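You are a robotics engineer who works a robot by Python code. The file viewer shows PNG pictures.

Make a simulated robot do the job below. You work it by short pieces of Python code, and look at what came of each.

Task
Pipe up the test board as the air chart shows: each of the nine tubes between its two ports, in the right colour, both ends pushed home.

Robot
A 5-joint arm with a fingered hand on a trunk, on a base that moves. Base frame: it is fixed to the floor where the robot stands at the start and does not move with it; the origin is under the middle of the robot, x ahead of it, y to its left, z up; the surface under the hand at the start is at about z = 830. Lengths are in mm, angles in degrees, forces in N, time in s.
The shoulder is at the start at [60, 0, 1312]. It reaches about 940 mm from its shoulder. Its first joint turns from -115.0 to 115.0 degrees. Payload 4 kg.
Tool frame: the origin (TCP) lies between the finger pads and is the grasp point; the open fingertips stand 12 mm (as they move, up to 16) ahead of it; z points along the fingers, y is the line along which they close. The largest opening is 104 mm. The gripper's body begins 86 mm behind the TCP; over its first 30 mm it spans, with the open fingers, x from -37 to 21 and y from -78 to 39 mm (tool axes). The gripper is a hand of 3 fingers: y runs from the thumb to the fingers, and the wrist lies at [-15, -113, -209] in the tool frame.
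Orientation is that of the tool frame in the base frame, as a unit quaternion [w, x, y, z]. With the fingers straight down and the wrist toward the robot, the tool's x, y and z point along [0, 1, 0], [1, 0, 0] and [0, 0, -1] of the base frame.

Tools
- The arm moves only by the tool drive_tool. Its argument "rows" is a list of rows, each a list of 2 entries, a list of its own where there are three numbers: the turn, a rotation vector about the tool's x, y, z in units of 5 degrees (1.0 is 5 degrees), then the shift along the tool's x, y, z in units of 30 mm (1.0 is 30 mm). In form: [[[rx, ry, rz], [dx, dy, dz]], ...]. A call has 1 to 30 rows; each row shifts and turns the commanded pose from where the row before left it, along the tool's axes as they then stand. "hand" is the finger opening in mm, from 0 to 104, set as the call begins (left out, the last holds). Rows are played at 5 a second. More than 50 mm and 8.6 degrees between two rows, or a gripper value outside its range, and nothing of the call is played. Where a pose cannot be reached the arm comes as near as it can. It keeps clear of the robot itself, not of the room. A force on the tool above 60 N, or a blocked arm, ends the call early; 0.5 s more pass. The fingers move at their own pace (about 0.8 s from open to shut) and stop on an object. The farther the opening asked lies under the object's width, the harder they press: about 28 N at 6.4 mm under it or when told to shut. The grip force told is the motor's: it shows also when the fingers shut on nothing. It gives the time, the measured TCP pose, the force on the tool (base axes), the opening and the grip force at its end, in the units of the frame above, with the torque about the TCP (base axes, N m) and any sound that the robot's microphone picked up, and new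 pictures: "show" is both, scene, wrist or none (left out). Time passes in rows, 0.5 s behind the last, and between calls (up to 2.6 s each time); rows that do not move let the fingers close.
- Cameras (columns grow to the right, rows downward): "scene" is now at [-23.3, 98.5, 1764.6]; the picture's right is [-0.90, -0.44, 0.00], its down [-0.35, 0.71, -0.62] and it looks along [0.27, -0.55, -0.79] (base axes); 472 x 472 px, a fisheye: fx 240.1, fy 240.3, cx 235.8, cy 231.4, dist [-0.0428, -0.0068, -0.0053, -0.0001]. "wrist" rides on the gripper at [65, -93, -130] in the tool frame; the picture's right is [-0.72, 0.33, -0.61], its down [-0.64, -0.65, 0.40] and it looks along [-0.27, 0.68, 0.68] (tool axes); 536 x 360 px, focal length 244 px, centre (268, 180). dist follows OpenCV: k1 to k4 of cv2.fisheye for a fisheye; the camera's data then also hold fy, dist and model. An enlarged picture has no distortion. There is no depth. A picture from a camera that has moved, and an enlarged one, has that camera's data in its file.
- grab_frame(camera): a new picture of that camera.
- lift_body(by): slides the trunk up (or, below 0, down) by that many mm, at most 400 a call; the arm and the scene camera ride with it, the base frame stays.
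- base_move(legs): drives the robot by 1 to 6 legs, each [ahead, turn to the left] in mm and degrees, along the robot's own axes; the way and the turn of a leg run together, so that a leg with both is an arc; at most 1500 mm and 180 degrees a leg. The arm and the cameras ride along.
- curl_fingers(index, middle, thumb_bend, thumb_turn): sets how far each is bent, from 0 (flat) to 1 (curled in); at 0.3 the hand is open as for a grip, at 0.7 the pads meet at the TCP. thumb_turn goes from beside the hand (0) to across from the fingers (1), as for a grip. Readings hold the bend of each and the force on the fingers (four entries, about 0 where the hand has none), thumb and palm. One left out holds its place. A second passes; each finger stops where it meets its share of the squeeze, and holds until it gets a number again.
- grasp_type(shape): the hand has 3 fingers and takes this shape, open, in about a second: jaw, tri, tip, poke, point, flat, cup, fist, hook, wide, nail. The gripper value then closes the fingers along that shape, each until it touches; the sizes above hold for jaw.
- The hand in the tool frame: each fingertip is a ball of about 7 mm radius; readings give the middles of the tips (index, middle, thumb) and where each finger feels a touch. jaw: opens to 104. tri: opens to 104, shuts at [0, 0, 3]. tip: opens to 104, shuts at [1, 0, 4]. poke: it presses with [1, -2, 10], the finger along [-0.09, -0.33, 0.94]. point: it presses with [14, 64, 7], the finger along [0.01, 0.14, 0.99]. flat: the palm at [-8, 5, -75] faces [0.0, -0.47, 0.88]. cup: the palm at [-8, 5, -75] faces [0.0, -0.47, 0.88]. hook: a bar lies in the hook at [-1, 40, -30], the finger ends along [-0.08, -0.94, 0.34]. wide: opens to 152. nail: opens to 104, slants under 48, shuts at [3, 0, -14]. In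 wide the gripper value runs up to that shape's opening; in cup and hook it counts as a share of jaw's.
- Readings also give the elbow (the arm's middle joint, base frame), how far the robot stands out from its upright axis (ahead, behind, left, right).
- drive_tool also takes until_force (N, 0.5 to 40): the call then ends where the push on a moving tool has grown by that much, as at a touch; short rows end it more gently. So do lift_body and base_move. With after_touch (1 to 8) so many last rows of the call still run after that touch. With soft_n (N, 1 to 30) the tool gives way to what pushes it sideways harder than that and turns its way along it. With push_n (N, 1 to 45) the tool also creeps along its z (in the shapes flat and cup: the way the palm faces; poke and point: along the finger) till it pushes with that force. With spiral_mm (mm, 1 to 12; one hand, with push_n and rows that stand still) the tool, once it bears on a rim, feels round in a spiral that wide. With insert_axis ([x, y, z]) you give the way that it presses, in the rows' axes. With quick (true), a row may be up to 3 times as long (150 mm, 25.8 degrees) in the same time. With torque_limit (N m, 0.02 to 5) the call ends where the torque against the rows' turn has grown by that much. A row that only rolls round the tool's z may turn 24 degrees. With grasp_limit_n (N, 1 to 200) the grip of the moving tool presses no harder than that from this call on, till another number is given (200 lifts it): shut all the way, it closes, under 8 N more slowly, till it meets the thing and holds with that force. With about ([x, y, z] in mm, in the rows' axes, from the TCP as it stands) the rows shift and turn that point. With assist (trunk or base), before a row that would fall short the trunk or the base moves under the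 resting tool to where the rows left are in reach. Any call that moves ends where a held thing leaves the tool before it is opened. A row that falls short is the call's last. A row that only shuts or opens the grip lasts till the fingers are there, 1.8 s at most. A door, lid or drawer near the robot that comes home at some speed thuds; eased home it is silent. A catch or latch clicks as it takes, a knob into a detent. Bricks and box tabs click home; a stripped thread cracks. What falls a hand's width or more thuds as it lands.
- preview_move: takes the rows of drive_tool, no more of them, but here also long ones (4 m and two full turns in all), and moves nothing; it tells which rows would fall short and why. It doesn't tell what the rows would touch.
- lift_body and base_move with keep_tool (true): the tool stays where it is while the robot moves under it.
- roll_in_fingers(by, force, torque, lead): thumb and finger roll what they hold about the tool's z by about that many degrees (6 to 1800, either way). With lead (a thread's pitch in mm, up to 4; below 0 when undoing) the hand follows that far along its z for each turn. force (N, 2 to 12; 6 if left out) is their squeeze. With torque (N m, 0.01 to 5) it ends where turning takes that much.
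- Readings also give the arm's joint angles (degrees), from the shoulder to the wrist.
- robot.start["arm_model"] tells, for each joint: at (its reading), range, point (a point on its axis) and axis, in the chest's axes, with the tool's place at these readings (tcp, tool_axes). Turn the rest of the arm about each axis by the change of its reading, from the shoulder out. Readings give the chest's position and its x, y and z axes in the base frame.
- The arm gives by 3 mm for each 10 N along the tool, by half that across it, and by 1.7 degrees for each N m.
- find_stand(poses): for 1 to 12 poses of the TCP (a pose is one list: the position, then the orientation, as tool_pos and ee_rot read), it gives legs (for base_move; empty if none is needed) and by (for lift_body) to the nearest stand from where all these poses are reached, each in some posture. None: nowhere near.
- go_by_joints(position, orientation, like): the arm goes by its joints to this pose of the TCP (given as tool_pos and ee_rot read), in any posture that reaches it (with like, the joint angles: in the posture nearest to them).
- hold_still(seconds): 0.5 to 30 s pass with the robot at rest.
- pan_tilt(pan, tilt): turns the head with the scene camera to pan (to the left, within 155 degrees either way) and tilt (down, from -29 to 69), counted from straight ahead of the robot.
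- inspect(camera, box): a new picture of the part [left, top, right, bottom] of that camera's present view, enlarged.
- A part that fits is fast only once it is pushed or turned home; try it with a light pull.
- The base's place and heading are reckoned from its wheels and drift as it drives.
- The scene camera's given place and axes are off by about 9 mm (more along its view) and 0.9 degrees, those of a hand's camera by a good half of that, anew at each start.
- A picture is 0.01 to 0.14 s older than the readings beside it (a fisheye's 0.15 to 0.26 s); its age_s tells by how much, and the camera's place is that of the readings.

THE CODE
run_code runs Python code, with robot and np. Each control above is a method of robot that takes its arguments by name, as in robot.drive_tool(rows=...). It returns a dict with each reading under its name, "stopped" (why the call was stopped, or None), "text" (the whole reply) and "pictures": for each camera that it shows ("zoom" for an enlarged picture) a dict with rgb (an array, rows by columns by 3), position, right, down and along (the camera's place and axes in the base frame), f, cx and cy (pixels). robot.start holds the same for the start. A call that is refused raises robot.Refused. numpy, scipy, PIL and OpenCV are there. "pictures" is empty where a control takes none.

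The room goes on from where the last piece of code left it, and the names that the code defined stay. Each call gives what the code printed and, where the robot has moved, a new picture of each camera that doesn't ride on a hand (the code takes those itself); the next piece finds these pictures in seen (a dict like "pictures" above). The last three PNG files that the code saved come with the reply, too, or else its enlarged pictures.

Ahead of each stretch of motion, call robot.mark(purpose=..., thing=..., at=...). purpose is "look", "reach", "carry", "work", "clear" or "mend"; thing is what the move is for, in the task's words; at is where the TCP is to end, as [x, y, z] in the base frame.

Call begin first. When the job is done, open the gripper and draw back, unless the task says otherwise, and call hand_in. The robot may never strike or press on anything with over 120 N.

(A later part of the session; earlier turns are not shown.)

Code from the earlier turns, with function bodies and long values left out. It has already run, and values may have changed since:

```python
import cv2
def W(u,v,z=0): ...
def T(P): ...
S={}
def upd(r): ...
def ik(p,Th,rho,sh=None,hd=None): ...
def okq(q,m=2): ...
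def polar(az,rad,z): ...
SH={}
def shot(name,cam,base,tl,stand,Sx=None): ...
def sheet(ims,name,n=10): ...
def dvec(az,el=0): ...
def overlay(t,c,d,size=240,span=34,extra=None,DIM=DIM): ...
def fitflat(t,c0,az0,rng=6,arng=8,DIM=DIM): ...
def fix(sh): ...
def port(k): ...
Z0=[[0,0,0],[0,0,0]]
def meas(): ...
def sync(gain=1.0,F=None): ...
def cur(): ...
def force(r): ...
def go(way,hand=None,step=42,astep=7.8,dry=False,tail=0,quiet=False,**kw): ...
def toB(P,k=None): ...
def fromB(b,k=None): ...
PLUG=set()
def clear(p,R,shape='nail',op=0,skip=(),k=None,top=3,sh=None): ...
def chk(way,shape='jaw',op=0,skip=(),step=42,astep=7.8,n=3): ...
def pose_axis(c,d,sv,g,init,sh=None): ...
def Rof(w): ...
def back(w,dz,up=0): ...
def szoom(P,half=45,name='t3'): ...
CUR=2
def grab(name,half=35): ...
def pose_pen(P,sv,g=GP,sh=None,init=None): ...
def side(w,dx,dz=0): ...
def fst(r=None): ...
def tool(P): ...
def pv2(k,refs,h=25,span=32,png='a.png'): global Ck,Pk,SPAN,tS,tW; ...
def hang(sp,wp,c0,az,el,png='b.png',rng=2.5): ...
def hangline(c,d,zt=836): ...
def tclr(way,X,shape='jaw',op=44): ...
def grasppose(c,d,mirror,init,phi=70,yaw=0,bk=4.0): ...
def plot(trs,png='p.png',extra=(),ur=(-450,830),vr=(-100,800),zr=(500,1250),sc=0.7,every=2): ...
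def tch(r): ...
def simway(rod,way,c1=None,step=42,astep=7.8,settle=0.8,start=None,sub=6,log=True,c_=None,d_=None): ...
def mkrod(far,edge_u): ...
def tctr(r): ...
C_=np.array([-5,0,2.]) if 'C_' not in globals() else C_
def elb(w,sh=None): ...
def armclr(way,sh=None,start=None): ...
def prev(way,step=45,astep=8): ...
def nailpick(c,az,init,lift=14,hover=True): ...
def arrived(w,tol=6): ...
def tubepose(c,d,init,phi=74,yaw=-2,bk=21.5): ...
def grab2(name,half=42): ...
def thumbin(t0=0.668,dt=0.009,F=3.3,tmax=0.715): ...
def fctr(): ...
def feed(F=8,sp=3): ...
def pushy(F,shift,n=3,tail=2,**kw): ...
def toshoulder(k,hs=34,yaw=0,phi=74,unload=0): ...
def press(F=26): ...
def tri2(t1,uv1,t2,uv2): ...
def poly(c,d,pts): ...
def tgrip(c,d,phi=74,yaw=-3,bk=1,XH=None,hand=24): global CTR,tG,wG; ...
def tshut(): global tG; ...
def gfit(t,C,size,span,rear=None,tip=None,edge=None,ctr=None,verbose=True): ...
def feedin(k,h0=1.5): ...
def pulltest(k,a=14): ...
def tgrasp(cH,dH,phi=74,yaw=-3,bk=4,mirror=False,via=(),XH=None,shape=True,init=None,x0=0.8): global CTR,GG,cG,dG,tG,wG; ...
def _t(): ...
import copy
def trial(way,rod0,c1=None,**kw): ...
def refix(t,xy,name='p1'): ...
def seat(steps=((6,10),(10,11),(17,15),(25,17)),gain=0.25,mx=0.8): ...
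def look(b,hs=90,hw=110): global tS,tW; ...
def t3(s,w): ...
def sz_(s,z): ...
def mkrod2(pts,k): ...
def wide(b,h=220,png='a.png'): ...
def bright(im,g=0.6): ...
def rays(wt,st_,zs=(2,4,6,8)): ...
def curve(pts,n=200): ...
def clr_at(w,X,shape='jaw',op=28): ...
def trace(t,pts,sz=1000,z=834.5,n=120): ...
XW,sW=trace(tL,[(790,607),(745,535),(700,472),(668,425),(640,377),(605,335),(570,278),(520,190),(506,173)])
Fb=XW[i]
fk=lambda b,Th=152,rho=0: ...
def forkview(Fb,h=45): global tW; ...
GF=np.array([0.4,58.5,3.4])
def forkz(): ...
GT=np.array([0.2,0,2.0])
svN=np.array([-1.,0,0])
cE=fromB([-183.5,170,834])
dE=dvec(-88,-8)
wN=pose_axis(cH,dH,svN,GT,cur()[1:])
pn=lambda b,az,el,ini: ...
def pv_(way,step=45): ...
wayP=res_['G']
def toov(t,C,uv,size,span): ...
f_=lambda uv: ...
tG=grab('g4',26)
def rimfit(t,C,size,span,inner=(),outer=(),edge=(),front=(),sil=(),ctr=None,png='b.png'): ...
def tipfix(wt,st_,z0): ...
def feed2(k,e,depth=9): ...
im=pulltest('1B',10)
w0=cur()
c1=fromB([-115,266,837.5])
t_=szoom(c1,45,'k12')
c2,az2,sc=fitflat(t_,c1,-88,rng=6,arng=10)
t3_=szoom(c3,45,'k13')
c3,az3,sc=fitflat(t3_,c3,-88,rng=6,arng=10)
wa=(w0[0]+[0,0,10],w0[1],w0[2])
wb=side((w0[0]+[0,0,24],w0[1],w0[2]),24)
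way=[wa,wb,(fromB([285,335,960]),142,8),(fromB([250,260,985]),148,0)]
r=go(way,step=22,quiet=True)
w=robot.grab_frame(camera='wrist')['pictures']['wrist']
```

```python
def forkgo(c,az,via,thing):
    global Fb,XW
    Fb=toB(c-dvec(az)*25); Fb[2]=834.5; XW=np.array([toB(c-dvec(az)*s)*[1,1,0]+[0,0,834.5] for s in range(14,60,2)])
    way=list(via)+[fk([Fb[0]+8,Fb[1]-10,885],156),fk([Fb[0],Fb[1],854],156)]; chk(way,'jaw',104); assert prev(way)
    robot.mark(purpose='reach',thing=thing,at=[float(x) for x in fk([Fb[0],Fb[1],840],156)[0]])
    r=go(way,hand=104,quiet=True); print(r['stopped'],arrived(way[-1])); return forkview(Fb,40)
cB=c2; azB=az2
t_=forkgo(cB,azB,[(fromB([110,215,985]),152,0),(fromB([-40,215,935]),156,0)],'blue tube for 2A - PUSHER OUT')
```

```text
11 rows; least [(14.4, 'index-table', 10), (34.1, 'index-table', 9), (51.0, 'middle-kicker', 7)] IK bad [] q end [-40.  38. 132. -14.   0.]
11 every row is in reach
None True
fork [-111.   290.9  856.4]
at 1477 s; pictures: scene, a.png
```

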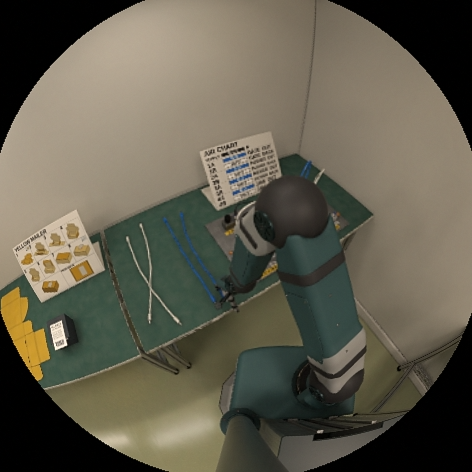

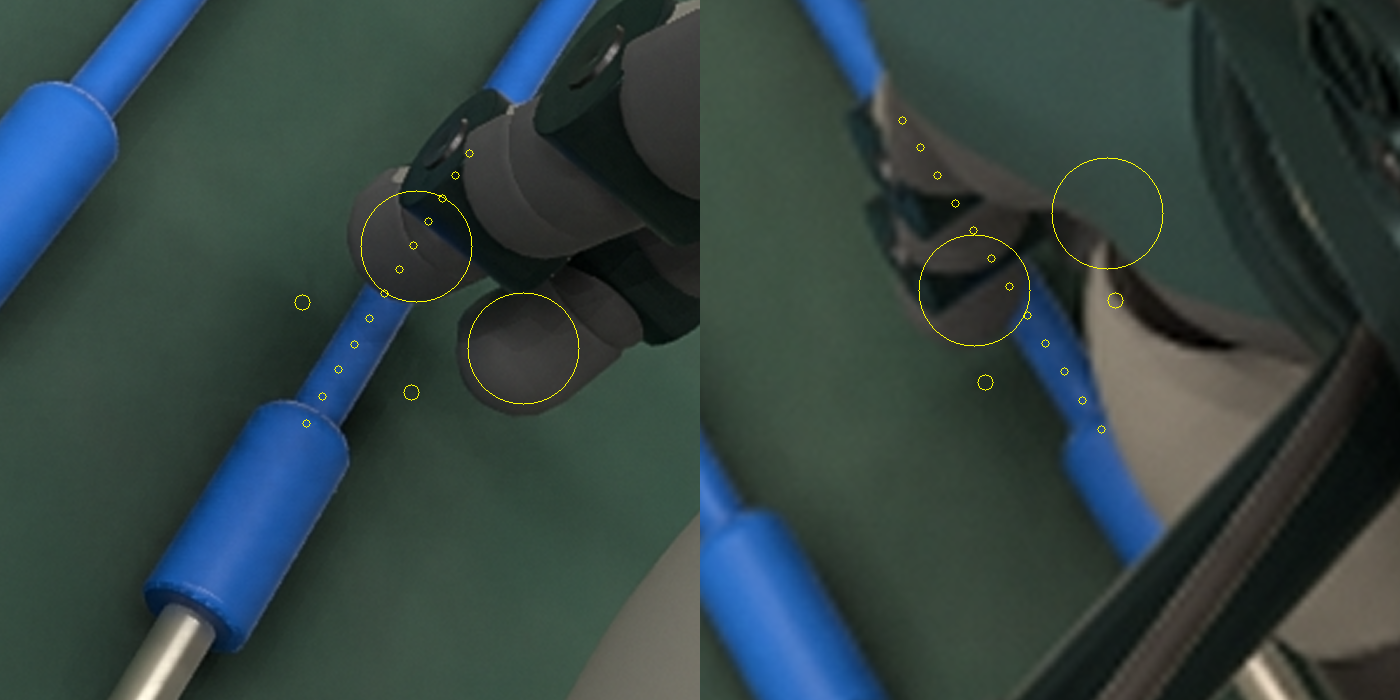

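```python
def forkdrag(uE,thing,azE=-90,Th0=156,Th1=161):
    global cE,dE,wN
    u0,v0=Fb[:2]; L=lambda v:u0+(uE-u0)*(v0-v)/(v0-186)
    w1=[fk([u0,v0,841],Th0),fk([L(v0-6),v0-6,840.2],Th0),fk([L(225),225,840.2],Th1-2),fk([L(205),205,839],Th1-1),fk([L(196),196,837.3],Th1-1),fk([uE,186,835],Th1)]
    cE=fromB([uE+(uE-u0)*0.15,168,832]); dE=dvec(azE,-9); wN=pose_axis(cE,dE,svN,GT,(168,90)); print(np.round(wN[1:]),ik(*wN).round())
    w2=[fk([uE,192,860],Th1+1),(fromB([uE+24,150,872]),165,min(35,wN[2]/2)),back(wN,42)]
    chk(w1+w2,'jaw',60,step=16); assert prev(w1+w2)
    robot.mark(purpose='carry',thing=thing+', sleeve drawn past the front edge',at=[float(x) for x in w1[-1][0]])
    r=go(w1[:1],step=7,quiet=True); r=go(w1[1:],step=14,quiet=True); p,R=meas(); print(toB(p+R@GF).round(1),T(force(r)).round(1),r['stopped']); fst(r)
    robot.mark(purpose='reach',thing=thing+', end at the table edge',at=[float(x) for x in wN[0]])
    r=go(w2,step=30,hand=34,quiet=True); print(r['stopped'],arrived(w2[-1])); look(toB(cE),55,50)
forkdrag(-107,'blue tube',-89)
```

```text
[171.  81.] [-36.  43. 138. -11.  81.]
22 rows; least [(5.6, 'index-table', 1), (5.9, 'index-table', 2), (6.4, 'index-table', 3)] IK bad [] q end [-31.  36. 141.  -6.  81.]
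16 every row is in reach
[-107.1  186.5  836.1] [1.2 0.5 0.3] None
t 1483.2 bend [0.31, 0.3, 0.34, 0.97] tips [[9.6, 59.6, 2.2], [-8.5, 60.0, 4.1], [0.6, -59.0, 0.2]] ff [1.1, 0.5, 0.0, 0.1] gap 94.6 grip 0.0 ([[5.1, 63.8, 7.5], [-4.5, 61.8, 10.2], None], None)
None True
at 1487 s; pictures: scene, a.png
```

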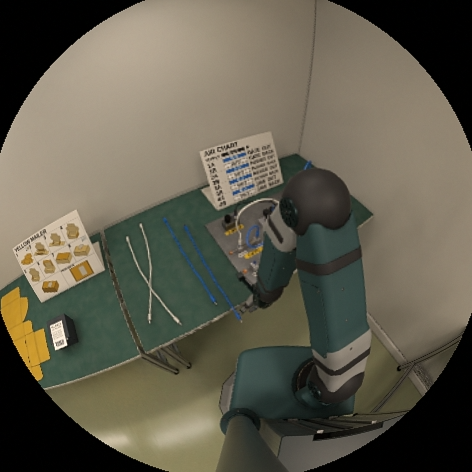

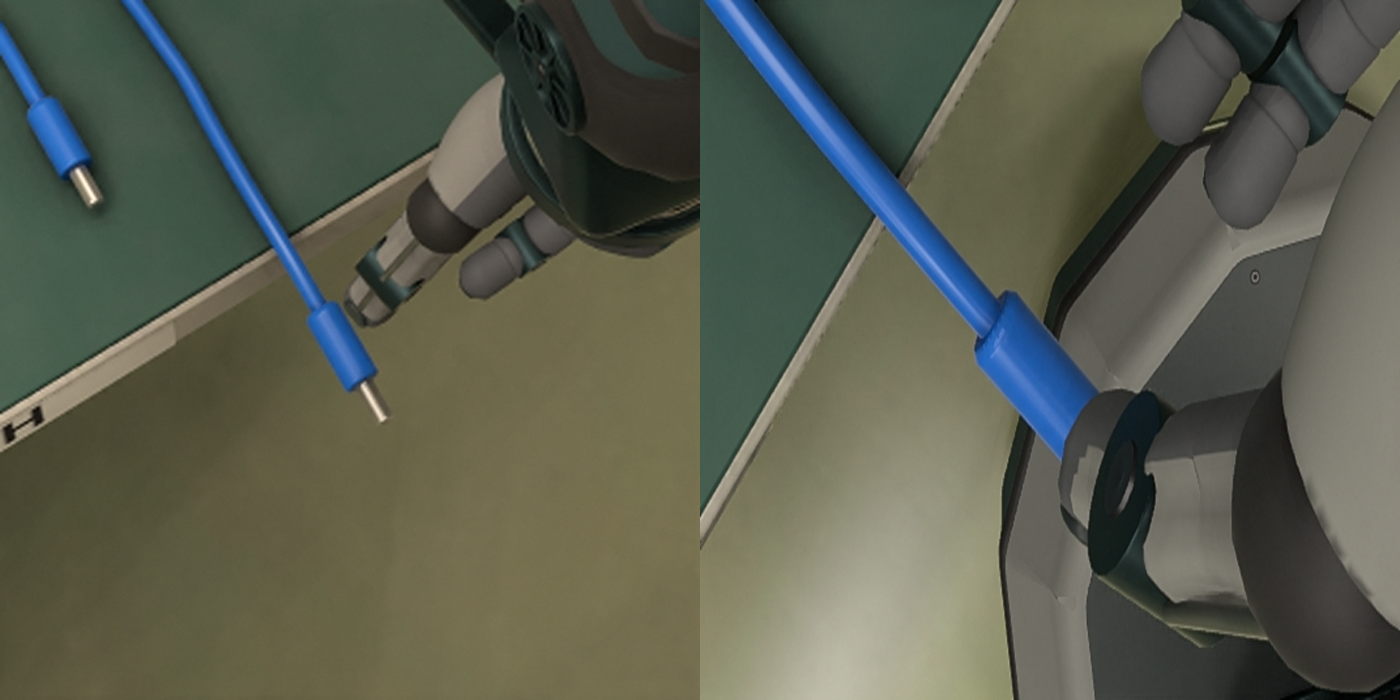

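```python
cH,dH=hang([(384,419),(360,381),(324,311)],[None,None,(992,322)],toB(cE),-90,-8,rng=1.5)
def planpull(c,d,pts):
    global wN,wayP
    wN=pose_axis(c,d,svN,GT,cur()[1:]); ini=wN[1:]; wayP=[]
    for b,az,el in pts: w=pn(b,az,el,ini); ini=w[1:]; wayP.append(w)
    print([np.round(w[1:]).tolist() for w in [wN]+wayP],[clear(w[0],Rof(w),'jaw',12,top=1)[0][1] for w in [wN]+wayP]); t_=pv_([wN]+wayP,20); print(t_); return 'every' in t_[1]
planpull(cH,dH,[([-102,145,803],-82,-20),([-85,140,740],-68,-36),([-66,136,642],-62,-50)])
```

```text
B [-109.   168.8  832.8] az,el [-95.  -2.] tip [-109.9  142.8  832.1] cost 2.4
B [-109.2  169.   833.3] az,el [-93.8  -4.6] scores [np.float64(1.13), np.float64(0.97)]
[[175.0, 86.0], [159.0, 74.0], [138.0, 63.0], [121.0, 63.0]] [23.1, 42.3, 49.9, 112.4]
(15, 'every row is in reach')
at 1487 s; pictures: scene, b.png
```

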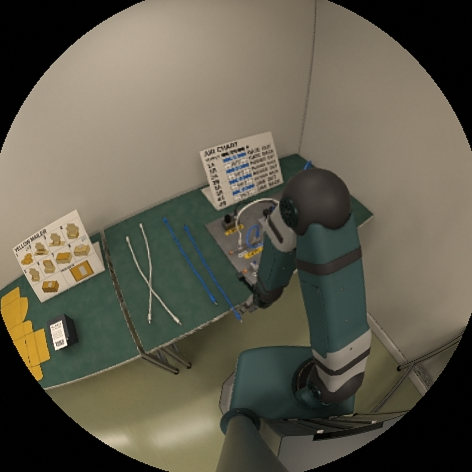

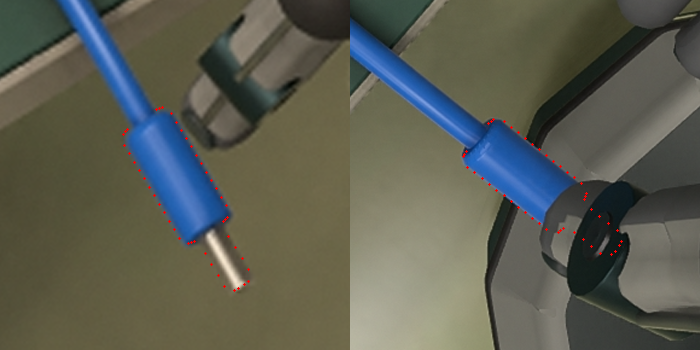

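```python
def pull2hang(thing,what,exp,az):
    r=go([wN],step=16,hand=28,quiet=True); print((tool(cH)-GT).round(1))
    r=upd(robot.drive_tool(rows=[Z0]*4,hand=0,grasp_limit_n=7)); fst(r)
    assert min(S['finger forces'][:3])>1.2 and S['finger_gap']>4
    robot.mark(purpose='carry',thing=thing+', end pulled down to hang at the front edge',at=[float(x) for x in wayP[-1][0]])
    r=go(wayP,step=20,astep=5,quiet=True); print(r['stopped'],arrived(wayP[-1]),T(force(r)).round(1)); fst(r)
    assert arrived(wayP[-1]) and S['finger_gap']>4
    wG=grasppose(fromB(exp),dvec(az,-71),False,(155,22),phi=70,yaw=-3,bk=1)
    w0=cur(); way=[(back(w0,40)[0],w0[1]+4,w0[2]-6),side(wG,62,8)]; chk(way,'jaw',36); assert prev(way)
    robot.mark(purpose='reach',thing=what,at=[float(x) for x in wG[0]])
    r=upd(robot.drive_tool(rows=[Z0]*2,hand=36,grasp_limit_n=200))
    r=go(way,step=22,quiet=True); print(r['stopped'],arrived(way[-1])); look(np.array(exp)+[0,0,10],60,70)
pull2hang('blue tube','blue tube for 2A - PUSHER OUT, first end',[-85,114,648],-80)
```

```text
[-1.  -0.4 -0.6]
t 1489.6 bend [0.67, 0.67, 0.67, 1.0] tips [[8.9, 11.1, 3.7], [-9.5, 11.2, 3.4], [0.2, -11.7, 3.2]] ff [4.1, 2.6, 6.7, 0.1] gap 7.5 grip 7.0 ([[9.2, 5.3, 3.8], [-8.8, 6.5, 3.7], [-0.3, -5.7, 2.7]], None)
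Traceback (most recent call last):
  File "code599", line 13, in <module>
    pull2hang('blue tube','blue tube for 2A - PUSHER OUT, first end',[-85,114,648],-80)
    ~~~~~~~~~^^^^^^^^^^^^^^^^^^^^^^^^^^^^^^^^^^^^^^^^^^^^^^^^^^^^^^^^^^^^^^^^^^^^^^^^^^
  File "code599", line 4, in pull2hang
    assert min(S['finger forces'][:3])>1.2 and S['finger_gap']>4
           ^^^^^^^^^^^^^^^^^^^^^^^^^^^^^^^^^^^^^^^^^^^^^^^^^^^^^
AssertionError
at 1490 s; pictures: scene
```

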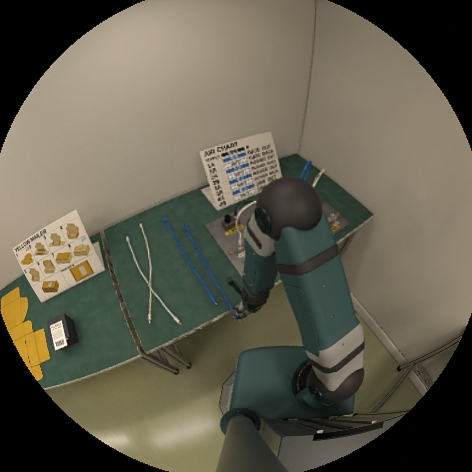

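```python
print(S['finger forces'])
def pinch():
    r=go([wN],step=16,hand=28,quiet=True); print((tool(cH)-GT).round(1))
    r=upd(robot.drive_tool(rows=[Z0]*4,hand=0,grasp_limit_n=7)); fst(r)
    assert min(np.array(S['finger forces'])[[0,1,4]])>1.2 and S['finger_gap']>4
def pull2hang(thing,what,exp,az):
    robot.mark(purpose='carry',thing=thing+', end pulled down to hang at the front edge',at=[float(x) for x in wayP[-1][0]])
    r=go(wayP,step=20,astep=5,quiet=True); print(r['stopped'],arrived(wayP[-1]),T(force(r)).round(1)); fst(r)
    assert arrived(wayP[-1]) and S['finger_gap']>4
    wG=grasppose(fromB(exp),dvec(az,-71),False,(155,22),phi=70,yaw=-3,bk=1)
    w0=cur(); way=[(back(w0,40)[0],w0[1]+4,w0[2]-6),side(wG,62,8)]; chk(way,'jaw',36); assert prev(way)
    robot.mark(purpose='reach',thing=what,at=[float(x) for x in wG[0]])
    r=upd(robot.drive_tool(rows=[Z0]*2,hand=36,grasp_limit_n=200))
    r=go(way,step=22,quiet=True); print(r['stopped'],arrived(way[-1])); look(np.array(exp)+[0,0,10],60,70)
pull2hang('blue tube','blue tube for 2A - PUSHER OUT, first end',[-85,114,648],-80)
```

```text
[4.1 2.6 0.  0.  6.7 0.1]
stopped in row 13: the held thing left the tool; the commanded pose is now the measured one False [ 0.   0.7 -0.3]
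t 1492.6 bend [0.7, 0.7, 0.7, 1.0] tips [[9.6, 3.9, 4.0], [-8.0, 6.0, 4.9], [0.7, -5.7, 3.0]] ff [0.0, 0.1, 0.0, 0.0] gap 0.0 grip 6.1 ('', 'stopped in row 13: the held thing left the tool; the commanded pose is now the measured one')
Traceback (most recent call last):
  File "code600", line 15, in <module>
    pull2hang('blue tube','blue tube for 2A - PUSHER OUT, first end',[-85,114,648],-80)
    ~~~~~~~~~^^^^^^^^^^^^^^^^^^^^^^^^^^^^^^^^^^^^^^^^^^^^^^^^^^^^^^^^^^^^^^^^^^^^^^^^^^
  File "code600", line 9, in pull2hang
    assert arrived(wayP[-1]) and S['finger_gap']>4
           ^^^^^^^^^^^^^^^^^^^^^^^^^^^^^^^^^^^^^^^
AssertionError
at 1493 s; pictures: scene
```

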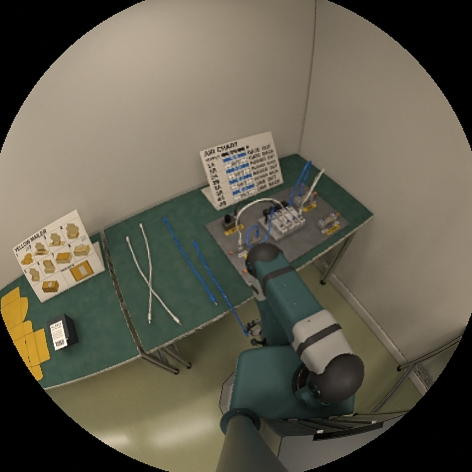

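```python
print(toB(S['p']).round(),cur()[1:]); t2=wide([-90,160,740],150)
```

```text
[-78. 138. 706.] (np.float64(130.82737801614263), np.float64(62.90051396389717))
at 1496 s; pictures: a.png
```

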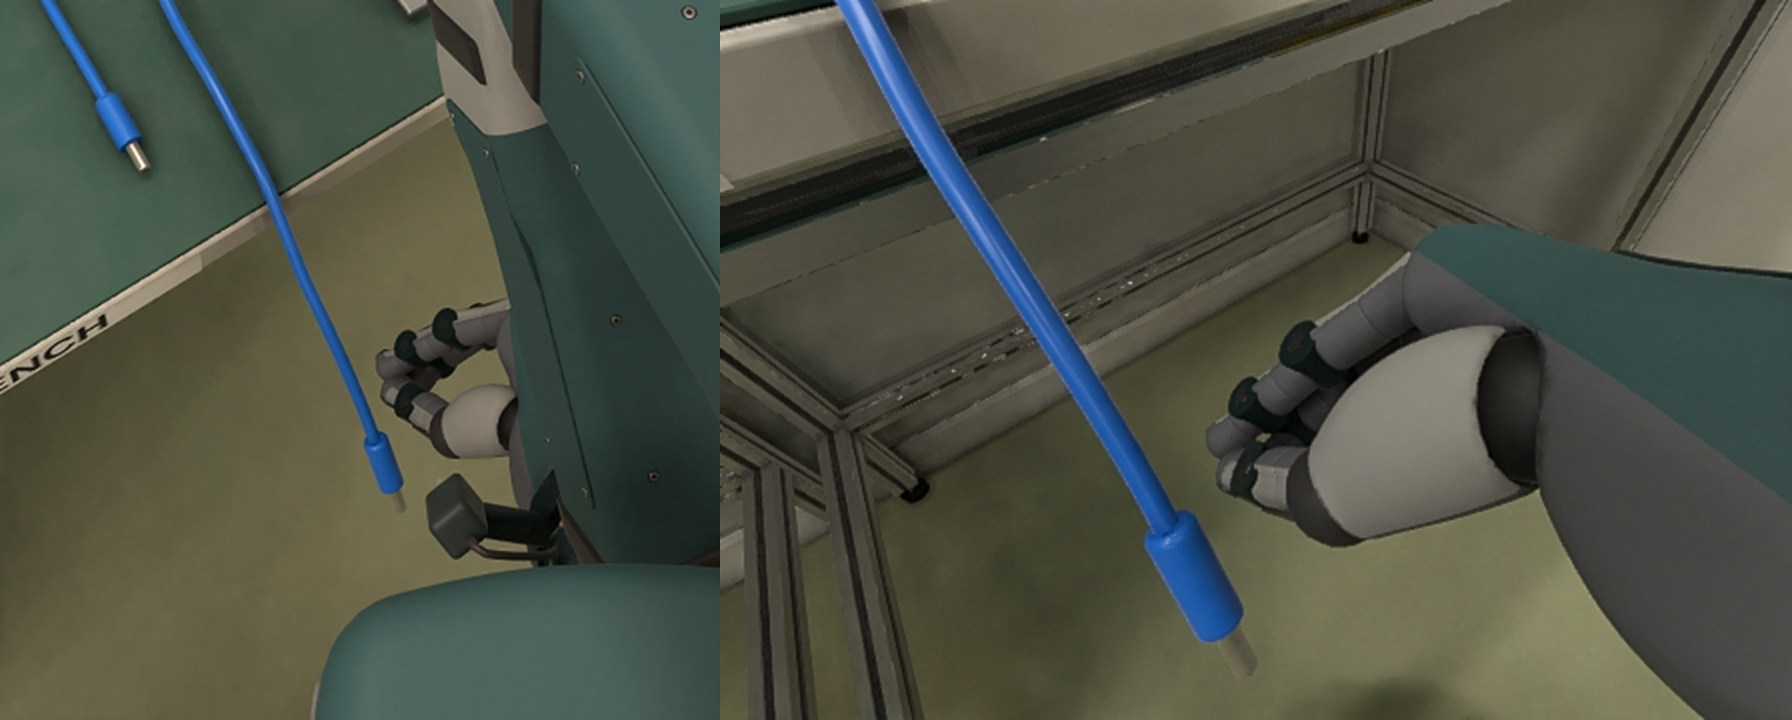

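```python
look([-100,95,765],60,45)
```

```text
at 1496 s; pictures: a.png
```

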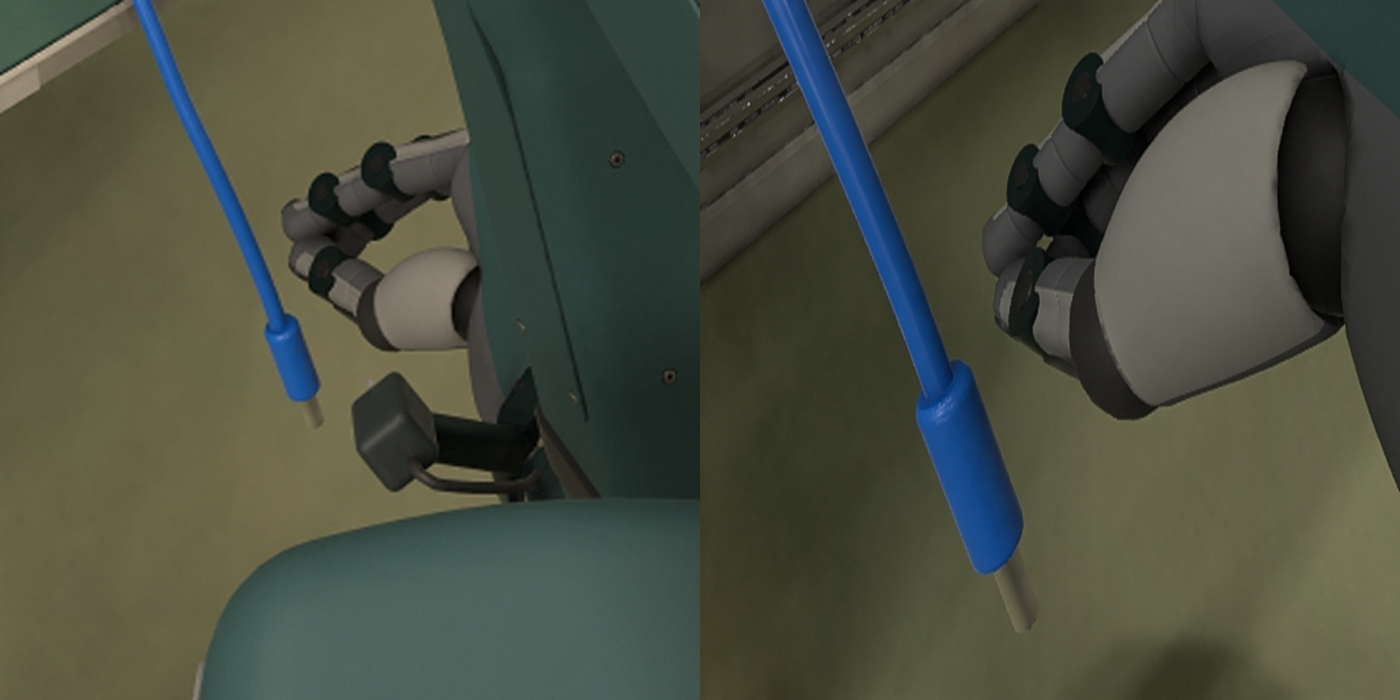

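```python
cH,dH=hang([(317,425),(303,393),(282,325)],[(1026,622),(999,549),(944,388)],[-100,95,750],-90,-48,rng=2)
XH=hangline(cH,dH); print(toB(XH[::4]).round())
for phi in (72,66):
  for yaw in (-4,-12,-20):
    wG=grasppose(cH,dH,False,(175,25),phi=phi,yaw=yaw,bk=1); q=ik(*wG); print(phi,yaw,np.round(wG[1:]),None if q is None else q.round(),okq(q,1),clear(wG[0],Rof(wG),'jaw',26,top=2),clr_at(wG,XH))
```

```text
B [-114.4  105.4  744.9] az,el [-99. -49.] tip [-116.    88.5  725.2] cost 2.4
B [-114.3  106.6  743. ] az,el [-95.9 -55.9] scores [np.float64(1.0), np.float64(1.09)]
[[-116.   92.  721.]
 [-114.  114.  754.]
 [-112.  129.  776.]
 [-110.  145.  796.]
 [-109.  161.  812.]
 [-107.  178.  826.]
 [-105.  197.  834.]
 [-100.  247.  836.]]
72 -4 [170.  26.] [-38.  60. 135. -25.  26.] True [('palm-table', 29.6), ('palm-board', 93.4)] (4.3, 'palm')
72 -12 [162.  23.] [-38.  62. 138. -38.  23.] True [('palm-table', 39.8), ('palm-board', 104.4)] (0.7, 'palm')
72 -20 [155.  20.] [-38.  65. 141. -52.  20.] True [('index-table', 45.8), ('palm-board', 115.6)] (-1.2, 'index')
66 -4 [167.  33.] [-37.  61. 137. -30.  33.] True [('palm-table', 38.8), ('palm-board', 96.6)] (12.3, 'palm')
66 -12 [160.  29.] [-38.  63. 140. -43.  29.] True [('palm-table', 45.6), ('palm-board', 107.5)] (9.0, 'index')
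66 -20 [153.  26.] [-38.  67. 142. -56.  26.] True [('index-table', 48.9), ('palm-board', 119.2)] (5.1, 'index')
at 1496 s; pictures: b.png
```

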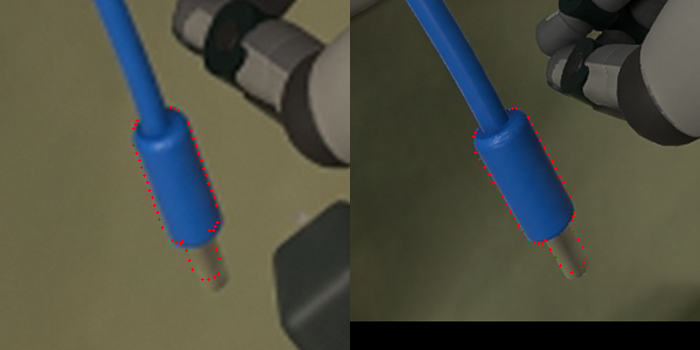

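```python
dH=dvec(-97,-52); wG=grasppose(cH,dH,False,(170,28),phi=68,yaw=-6,bk=1)
w0=cur(); way=[(back(w0,28)[0],w0[1]+4,w0[2]-6),side(wG,62,4)]; chk(way,'jaw',34); tclr(way,XH,op=34); assert prev(way)
robot.mark(purpose='reach',thing='blue tube for 2A - PUSHER OUT, first end',at=[float(x) for x in wG[0]])
r=go(way,step=22,hand=34,grasp_limit_n=7,quiet=True); print(r['stopped'],arrived(way[-1])); look(toB(cH),50,50)
```

```text
8 rows; least [(63.0, 'index-table', 0), (67.9, 'index-table', 1), (73.1, 'index-table', 2)] IK bad [] q end [-25.  62. 139. -30.  31.]
tube clearance [(0.2, 'thumb', 0), (8.2, 'thumb', 1), (13.7, 'thumb', 2)] of 14
8 every row is in reach
None True
at 1498 s; pictures: scene, a.png
```

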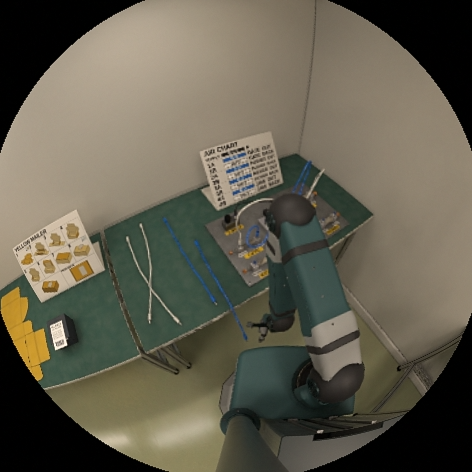

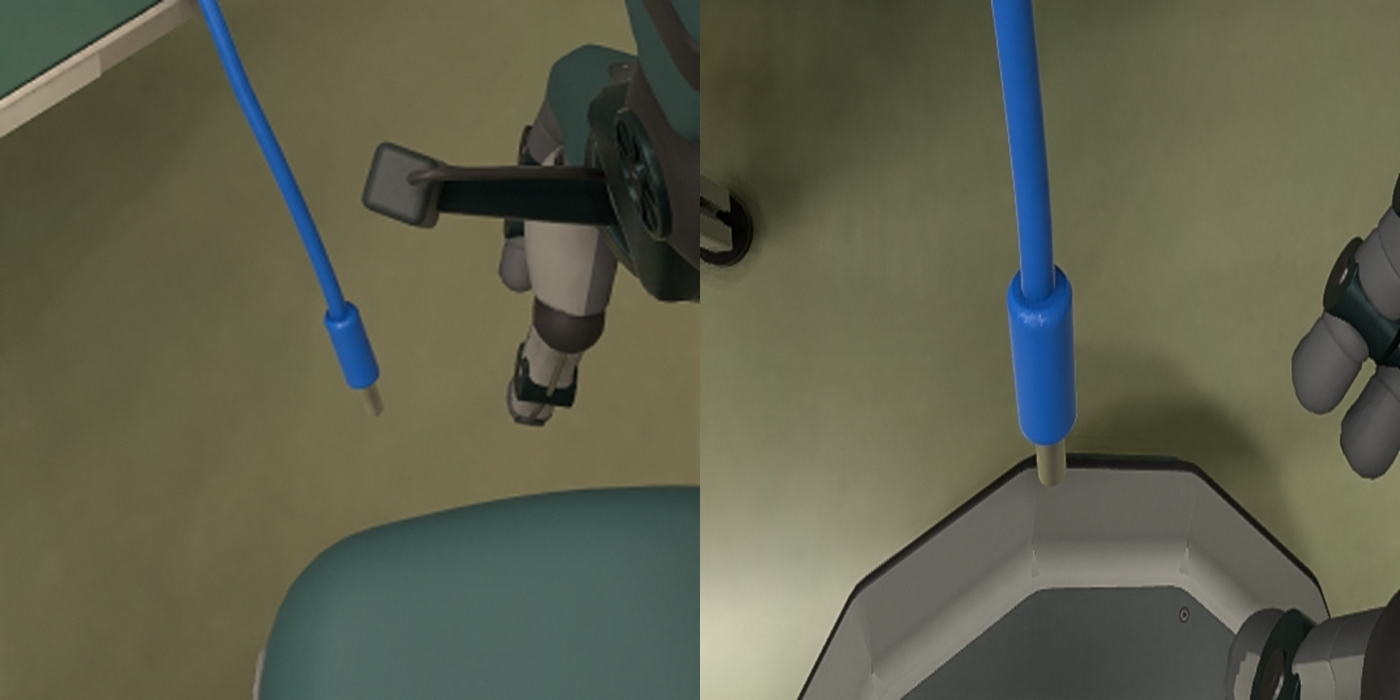

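```python
cH,dH=hang([(377,410),(363,380),(341,315)],[(1051,475),(1047,424),(1039,293)],toB(cH),-97,-52,rng=2,png='c.png')
XH=hangline(cH,dH)
for phi,yaw in ((70,-4),(68,-6)):
    wG=grasppose(cH,dH,False,cur()[1:],phi=phi,yaw=yaw,bk=1); print(phi,yaw,np.round(wG[1:]),clear(wG[0],Rof(wG),'jaw',26,top=1),clr_at(wG,XH))
```

```text
B [-114.8  105.3  743.9] az,el [-97. -50.] tip [-115.8   88.6  724. ] cost 1.0
B [-114.6  105.9  741.4] az,el [-96.9 -51.7] scores [np.float64(1.07), np.float64(1.13)]
70 -4 [173.  29.] [('palm-table', 26.3)] (7.3, 'palm')
68 -6 [171.  31.] [('palm-table', 31.8)] (8.5, 'palm')
at 1498 s; pictures: c.png
```

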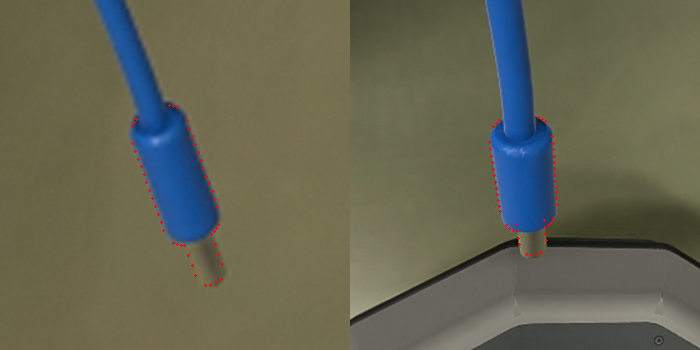

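```python
cH=cH+[0,0,1.0]
r=tgrasp(cH,dH,phi=70,yaw=-4,bk=0,XH=XH,shape=False)
```

```text
[173.  29.] [-38.  60. 133. -20.  29.] [('palm-table', 26.9)]
2 rows; least [(51.1, 'palm-table', 1), (62.7, 'palm-table', 0)] IK bad [] q end [-30.  61. 136. -23.  29.]
tube clearance [(7.3, 'palm', 5), (14.1, 'palm', 4), (20.6, 'index', 3)] of 6
2 every row is in reach
wrist [-0.6  0.9 -0.8] [-97. -51.] 1.05 scene [-0.   0.2  0.2] [-96. -52.] 1.09
err [ 0.6 -0.3  1. ]
t 1502.4 bend [0.7, 0.69, 0.67, 1.0] tips [[9.3, 5.9, 2.1], [-8.9, 9.9, 3.1], [0.0, -10.2, 1.9]] ff [3.1, 4.7, 5.9, 0.0] gap 5.2 grip 7.1 ([[4.6, 3.8, 1.3], [-4.6, 4.3, 4.5], [-1.1, -4.8, 3.5]], None)
   axis pts [[-0.5, 1.5, 0.4], [-1.3, -0.1, 5.6], [-2.2, 0.5, 5.1]]
t 1503.0 bend [0.7, 0.69, 0.67, 1.0] tips [[9.3, 5.9, 2.1], [-8.9, 9.9, 3.1], [0.0, -10.2, 1.9]] ff [3.2, 4.8, 5.9, 0.0] gap 5.2 grip 7.1 ([[4.8, 3.9, 1.0], [-4.8, 4.9, 3.6], [-1.0, -4.9, 3.1]], None)
   axis pts [[-0.2, 1.7, -0.2], [-1.3, 0.6, 4.0], [-2.0, 0.5, 4.3]]
at 1503 s; pictures: scene, b.png, a.png
```

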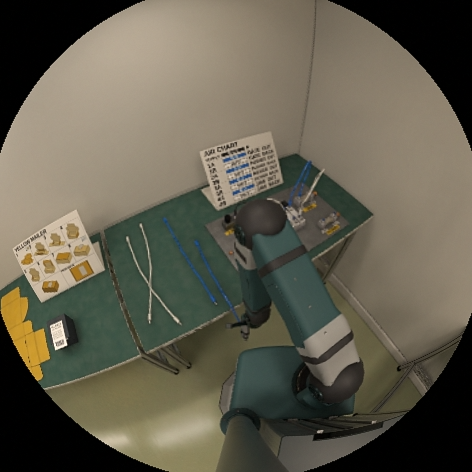

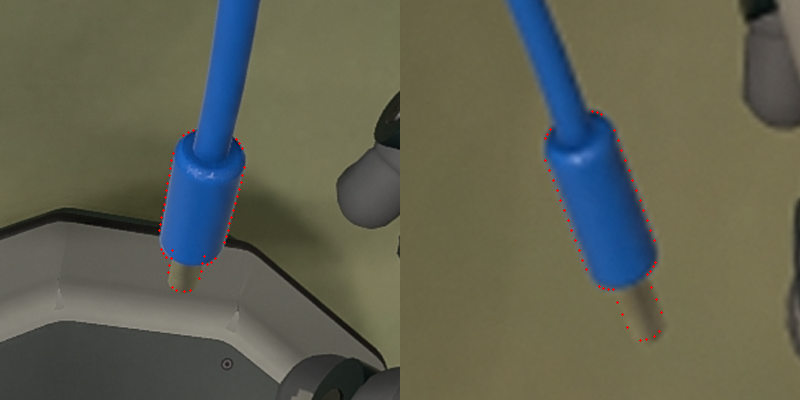

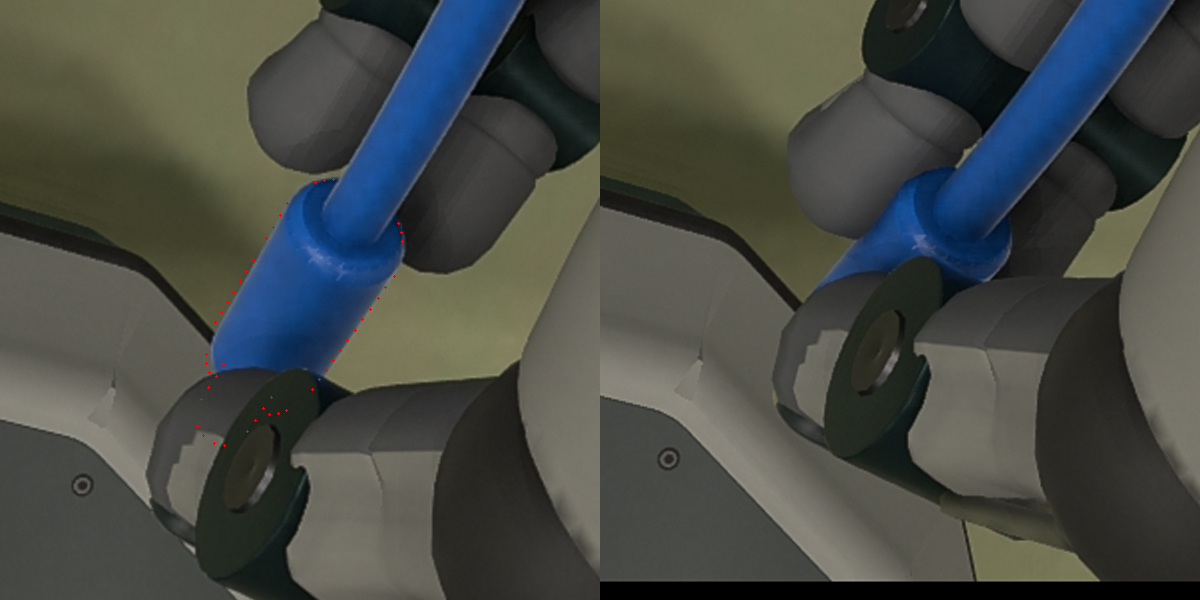

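```python
CTR=(fctr()+tctr(r))/2; print(CTR.round(1)); dT=meas()[1].T@dG
cT,dT=gfit(tG,C_,600,30,rear=(356,221),tip=(198,400)); tipT=cT+26*dT
d_=np.array([-0.17,-0.06,0.98]); wP=pose_pen(port('2A')+[0,0,16],d_,cT+26*d_,init=(140,10)); print(toB(wP[0]).round(),np.round(wP[1:]),ik(*wP).round(),clear(wP[0],Rof(wP),'jaw',0))
rod0=mkrod((-118,560),-108)
up=[(fromB([-100,125,810]),168,22),(fromB([-90,160,885]),166,15),(fromB([-80,240,1000]),153,5),(fromB([-70,255,1140]),146,-5),(polar(80,430,1270),138,-12)]
sw=[(polar(52,435,1278),138,-15),(polar(24,440,1235),142,-15),(polar(14,460,1190),144,-15)]
dn=[(polar(15,475,1060),146,-15),(fromB([350,120,1030]),146,-15),(fromB([338,300,1020]),144,-8),(fromB([322,430,1005]),140,5),(wP[0]+W(14,0,25),wP[1],wP[2]),wP]
for w in up+sw+dn: q=ik(*w); print(toB(w[0]).round(),None if q is None else q.round(),okq(q,1))
chk(up+sw+dn,'jaw',0); print(pv_(up+sw,40))
rod=copy.deepcopy(rod0); tr=simway(rod,up+sw+dn,log=4,step=36); plot(tr,'p.png',ur=(-300,600),vr=(-100,650),zr=(500,1350),sc=0.9)
```

```text
[-0.8  1.2  2.5]
c [-1.3  0.9  6.4] d [-0.25 -0.09  0.96] tip [-7.9 -1.5 31.4] cost 0.6
[295. 465. 949.] [139.  15.] [-7. 60. 69. 10. 15.] [('thumb-1At', 14.8), ('thumb-1Bt', 19.3), ('thumb-1A', 20.2)]
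[-100.  125.  810.] [-36.  47. 140. -19.  22.] True
[-90. 160. 885.] [-35.  32. 140.  -6.  15.] True
[ -80.  240. 1000.] [-36.  15. 135.   2.   5.] True
[ -70.  255. 1140.] [-35.  -3. 131.  19.  -5.] True
[ -47.  259. 1270.] [-33. -15. 121.  31. -12.] True
[ 151.  189. 1278.] [ -5. -14. 120.  32. -15.] True
[ 294.   34. 1235.] [ 23.  -9. 121.  30. -15.] True
[ 343.  -31. 1190.] [ 33.  -2. 121.  25. -15.] True
[ 354.  -19. 1060.] [ 32.  13. 126.   7. -15.] True
[ 350.  120. 1030.] [ 17.  24. 115.   6. -15.] True
[ 338.  300. 1020.] [ 3. 39. 93. 12. -8.] True
[ 322.  430. 1005.] [-4. 52. 72. 15.  5.] True
[309. 466. 974.] [-6. 58. 67. 13. 15.] True
[295. 465. 949.] [-7. 60. 69. 10. 15.] True
44 rows; least [(14.8, 'thumb-1At', 43), (18.0, 'middle-4At', 42), (18.1, 'middle-4Bt', 39)] IK bad [] q end [-7. 60. 69. 10. 15.]
(29, 'every row is in reach')
4 [-93. 148. 862.] [167.  17.] end [-126.  594.  837.] [96.  3.] pull(x,y) [ 6. 15.] [[19.0, 24.0, -43.0]]
8 [-82. 232. 978.] [155.   7.] end [-125.  616.  837.] [96.  4.] pull(x,y) [16. 23.] []
12 [ -72.  254. 1119.] [147.  -4.] end [-129.  551.  837.] [ 85. -30.] pull(x,y) [25. 34.] []
16 [ -53.  258. 1261.] [138. -11.] end [-173.  237.  878.] [-126.  -87.] pull(x,y) [49.  7.] []
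20 [  81.  226. 1277.] [138. -15.] end [-23. 292. 893.] [ 97. -86.] pull(x,y) [49.  5.] []
24 [ 199.  146. 1272.] [139. -15.] end [ 95. 210. 888.] [-175.  -88.] pull(x,y) [48.  2.] []
28 [ 289.   40. 1238.] [142. -15.] end [230. 155. 855.] [119. -87.] pull(x,y) [47.  9.] []
32 [ 346.  -29. 1151.] [145. -15.] end [337.  72. 764.] [-71. -88.] pull(x,y) [45. 16.] []
36 [ 356.   28. 1042.] [146. -15.] end [334. 112. 652.] [-87. -87.] pull(x,y) [46. 18.] []
40 [ 347.  171. 1026.] [146. -14.] end [322. 175. 642.] [-70. -82.] pull(x,y) [42. 13.] []
44 [ 337.  314. 1019.] [144.  -7.] end [311. 201. 651.] [ 35. -86.] pull(x,y) [ 27. -45.] []
48 [315. 451. 993.] [139.  11.] end [298. 147. 745.] [-75. -58.] pull(x,y) [ 16. -49.] [[14.0, -32.0, -31.0], [14.0, -42.0, -31.0]]
52 [295. 465. 949.] [139.  15.] end [303. 150. 765.] [-63. -49.] pull(x,y) [ 11. -29.] [[17.0, -33.0, -44.0], [17.0, -42.0, -46.0]]
54 [295. 465. 949.] [139.  15.] end [303. 150. 765.] [-63. -49.] pull(x,y) [ 11. -29.] [[17.0, -33.0, -43.0], [17.0, -42.0, -46.0]]
at 1503 s; pictures: scene, p.png
```

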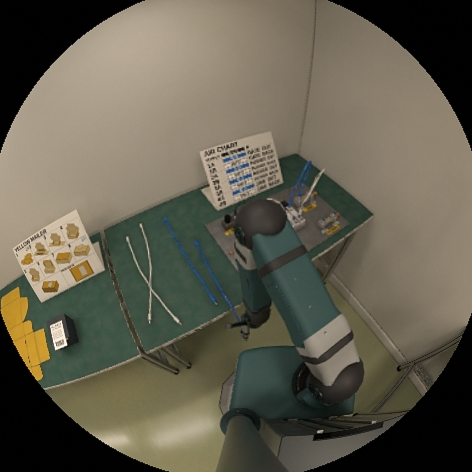

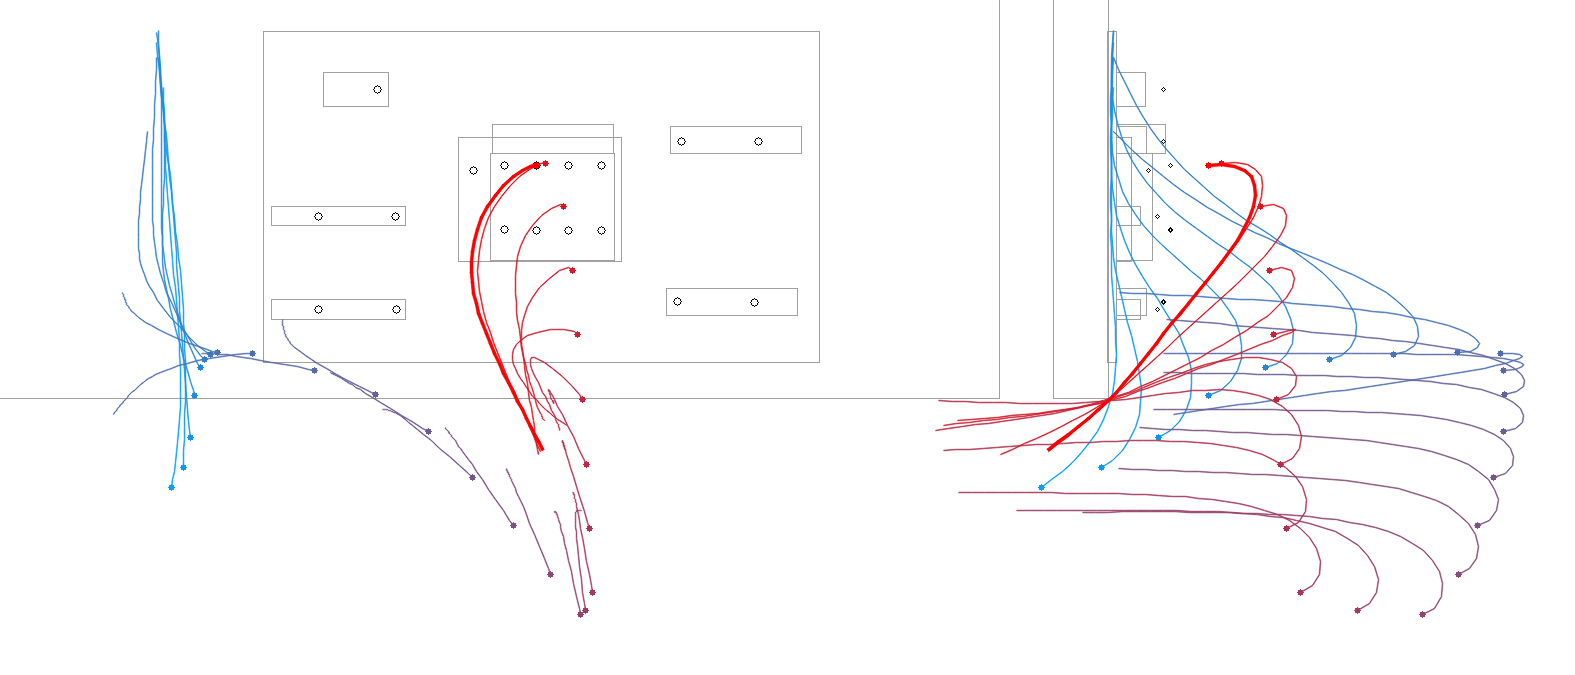

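```python
robot.mark(purpose='carry',thing='blue tube, first end to 2A',at=[float(x) for x in wP[0]])
r=go(up+sw,step=38,quiet=True); print(r['stopped'],arrived(sw[-1]),T(force(r)).round(1)); tch(r)
tG=grab('g4',32); t2=szoom(fromB([250,150,950]),380,'k11')
sheet([overlay(tG,C_,None,700,30),cv2.resize(np.asarray(t2['rgb']),(700,700),interpolation=cv2.INTER_CUBIC)],'a.png',2)
```

```text
None True [-0.1 -0.  -0.7]
t 1509.5 bend [0.7, 0.69, 0.68, 1.0] tips [[8.2, 5.1, 4.4], [-8.1, 8.2, 4.1], [1.7, -10.3, 2.8]] ff [1.8, 5.1, 5.2, 0.0] gap 2.2 grip 4.9 ([[7.1, 5.4, 1.1], [-4.8, 4.7, 6.3], [1.3, -4.1, 4.2]], None)
   axis pts [[5.3, 5.9, -4.2], [-1.3, 1.0, 8.6], [0.9, 1.4, 5.4]]
at 1511 s; pictures: scene, a.png
```

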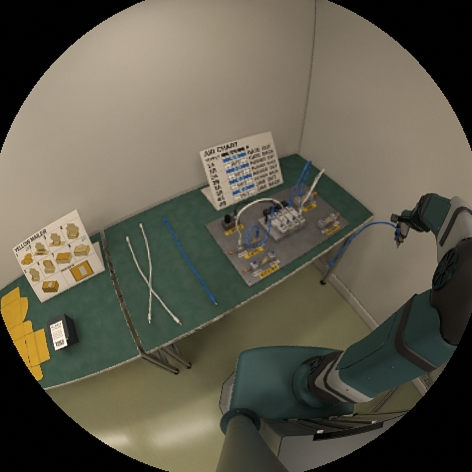

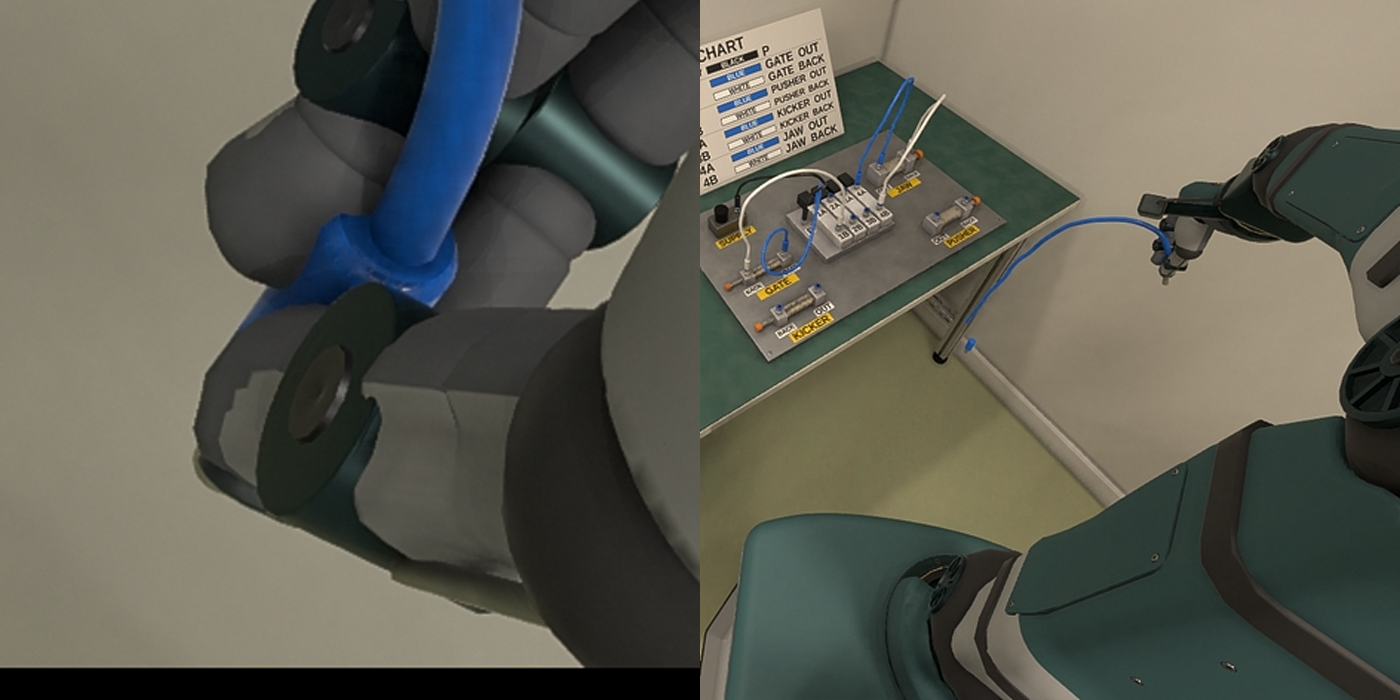

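```python
r=go(dn[:5],step=34,quiet=True); print(r['stopped'],arrived(dn[4]),T(force(r)).round(1)); tch(r)
t2=wide([270,360,920],200); tG=grab('g4',32); sheet([bright(overlay(tG,C_,None,700,30),0.8)],'b.png',1)
```

```text
None True [ 0.7  0.3 -0.4]
t 1517.7 bend [0.7, 0.68, 0.69, 1.0] tips [[9.2, 3.9, 3.6], [-7.9, 8.0, 5.0], [-1.4, -9.1, 2.8]] ff [8.0, 8.6, 7.6, 0.0] gap 0.0 grip 7.4 ([[6.7, 3.3, 4.0], [-4.1, 4.6, 6.3], [0.0, -3.1, 2.3]], None)
   axis pts [[1.3, 2.0, 4.9], [-0.1, 1.0, 7.7], [1.3, 2.3, 1.8]]
at 1518 s; pictures: scene, a.png, b.png
```

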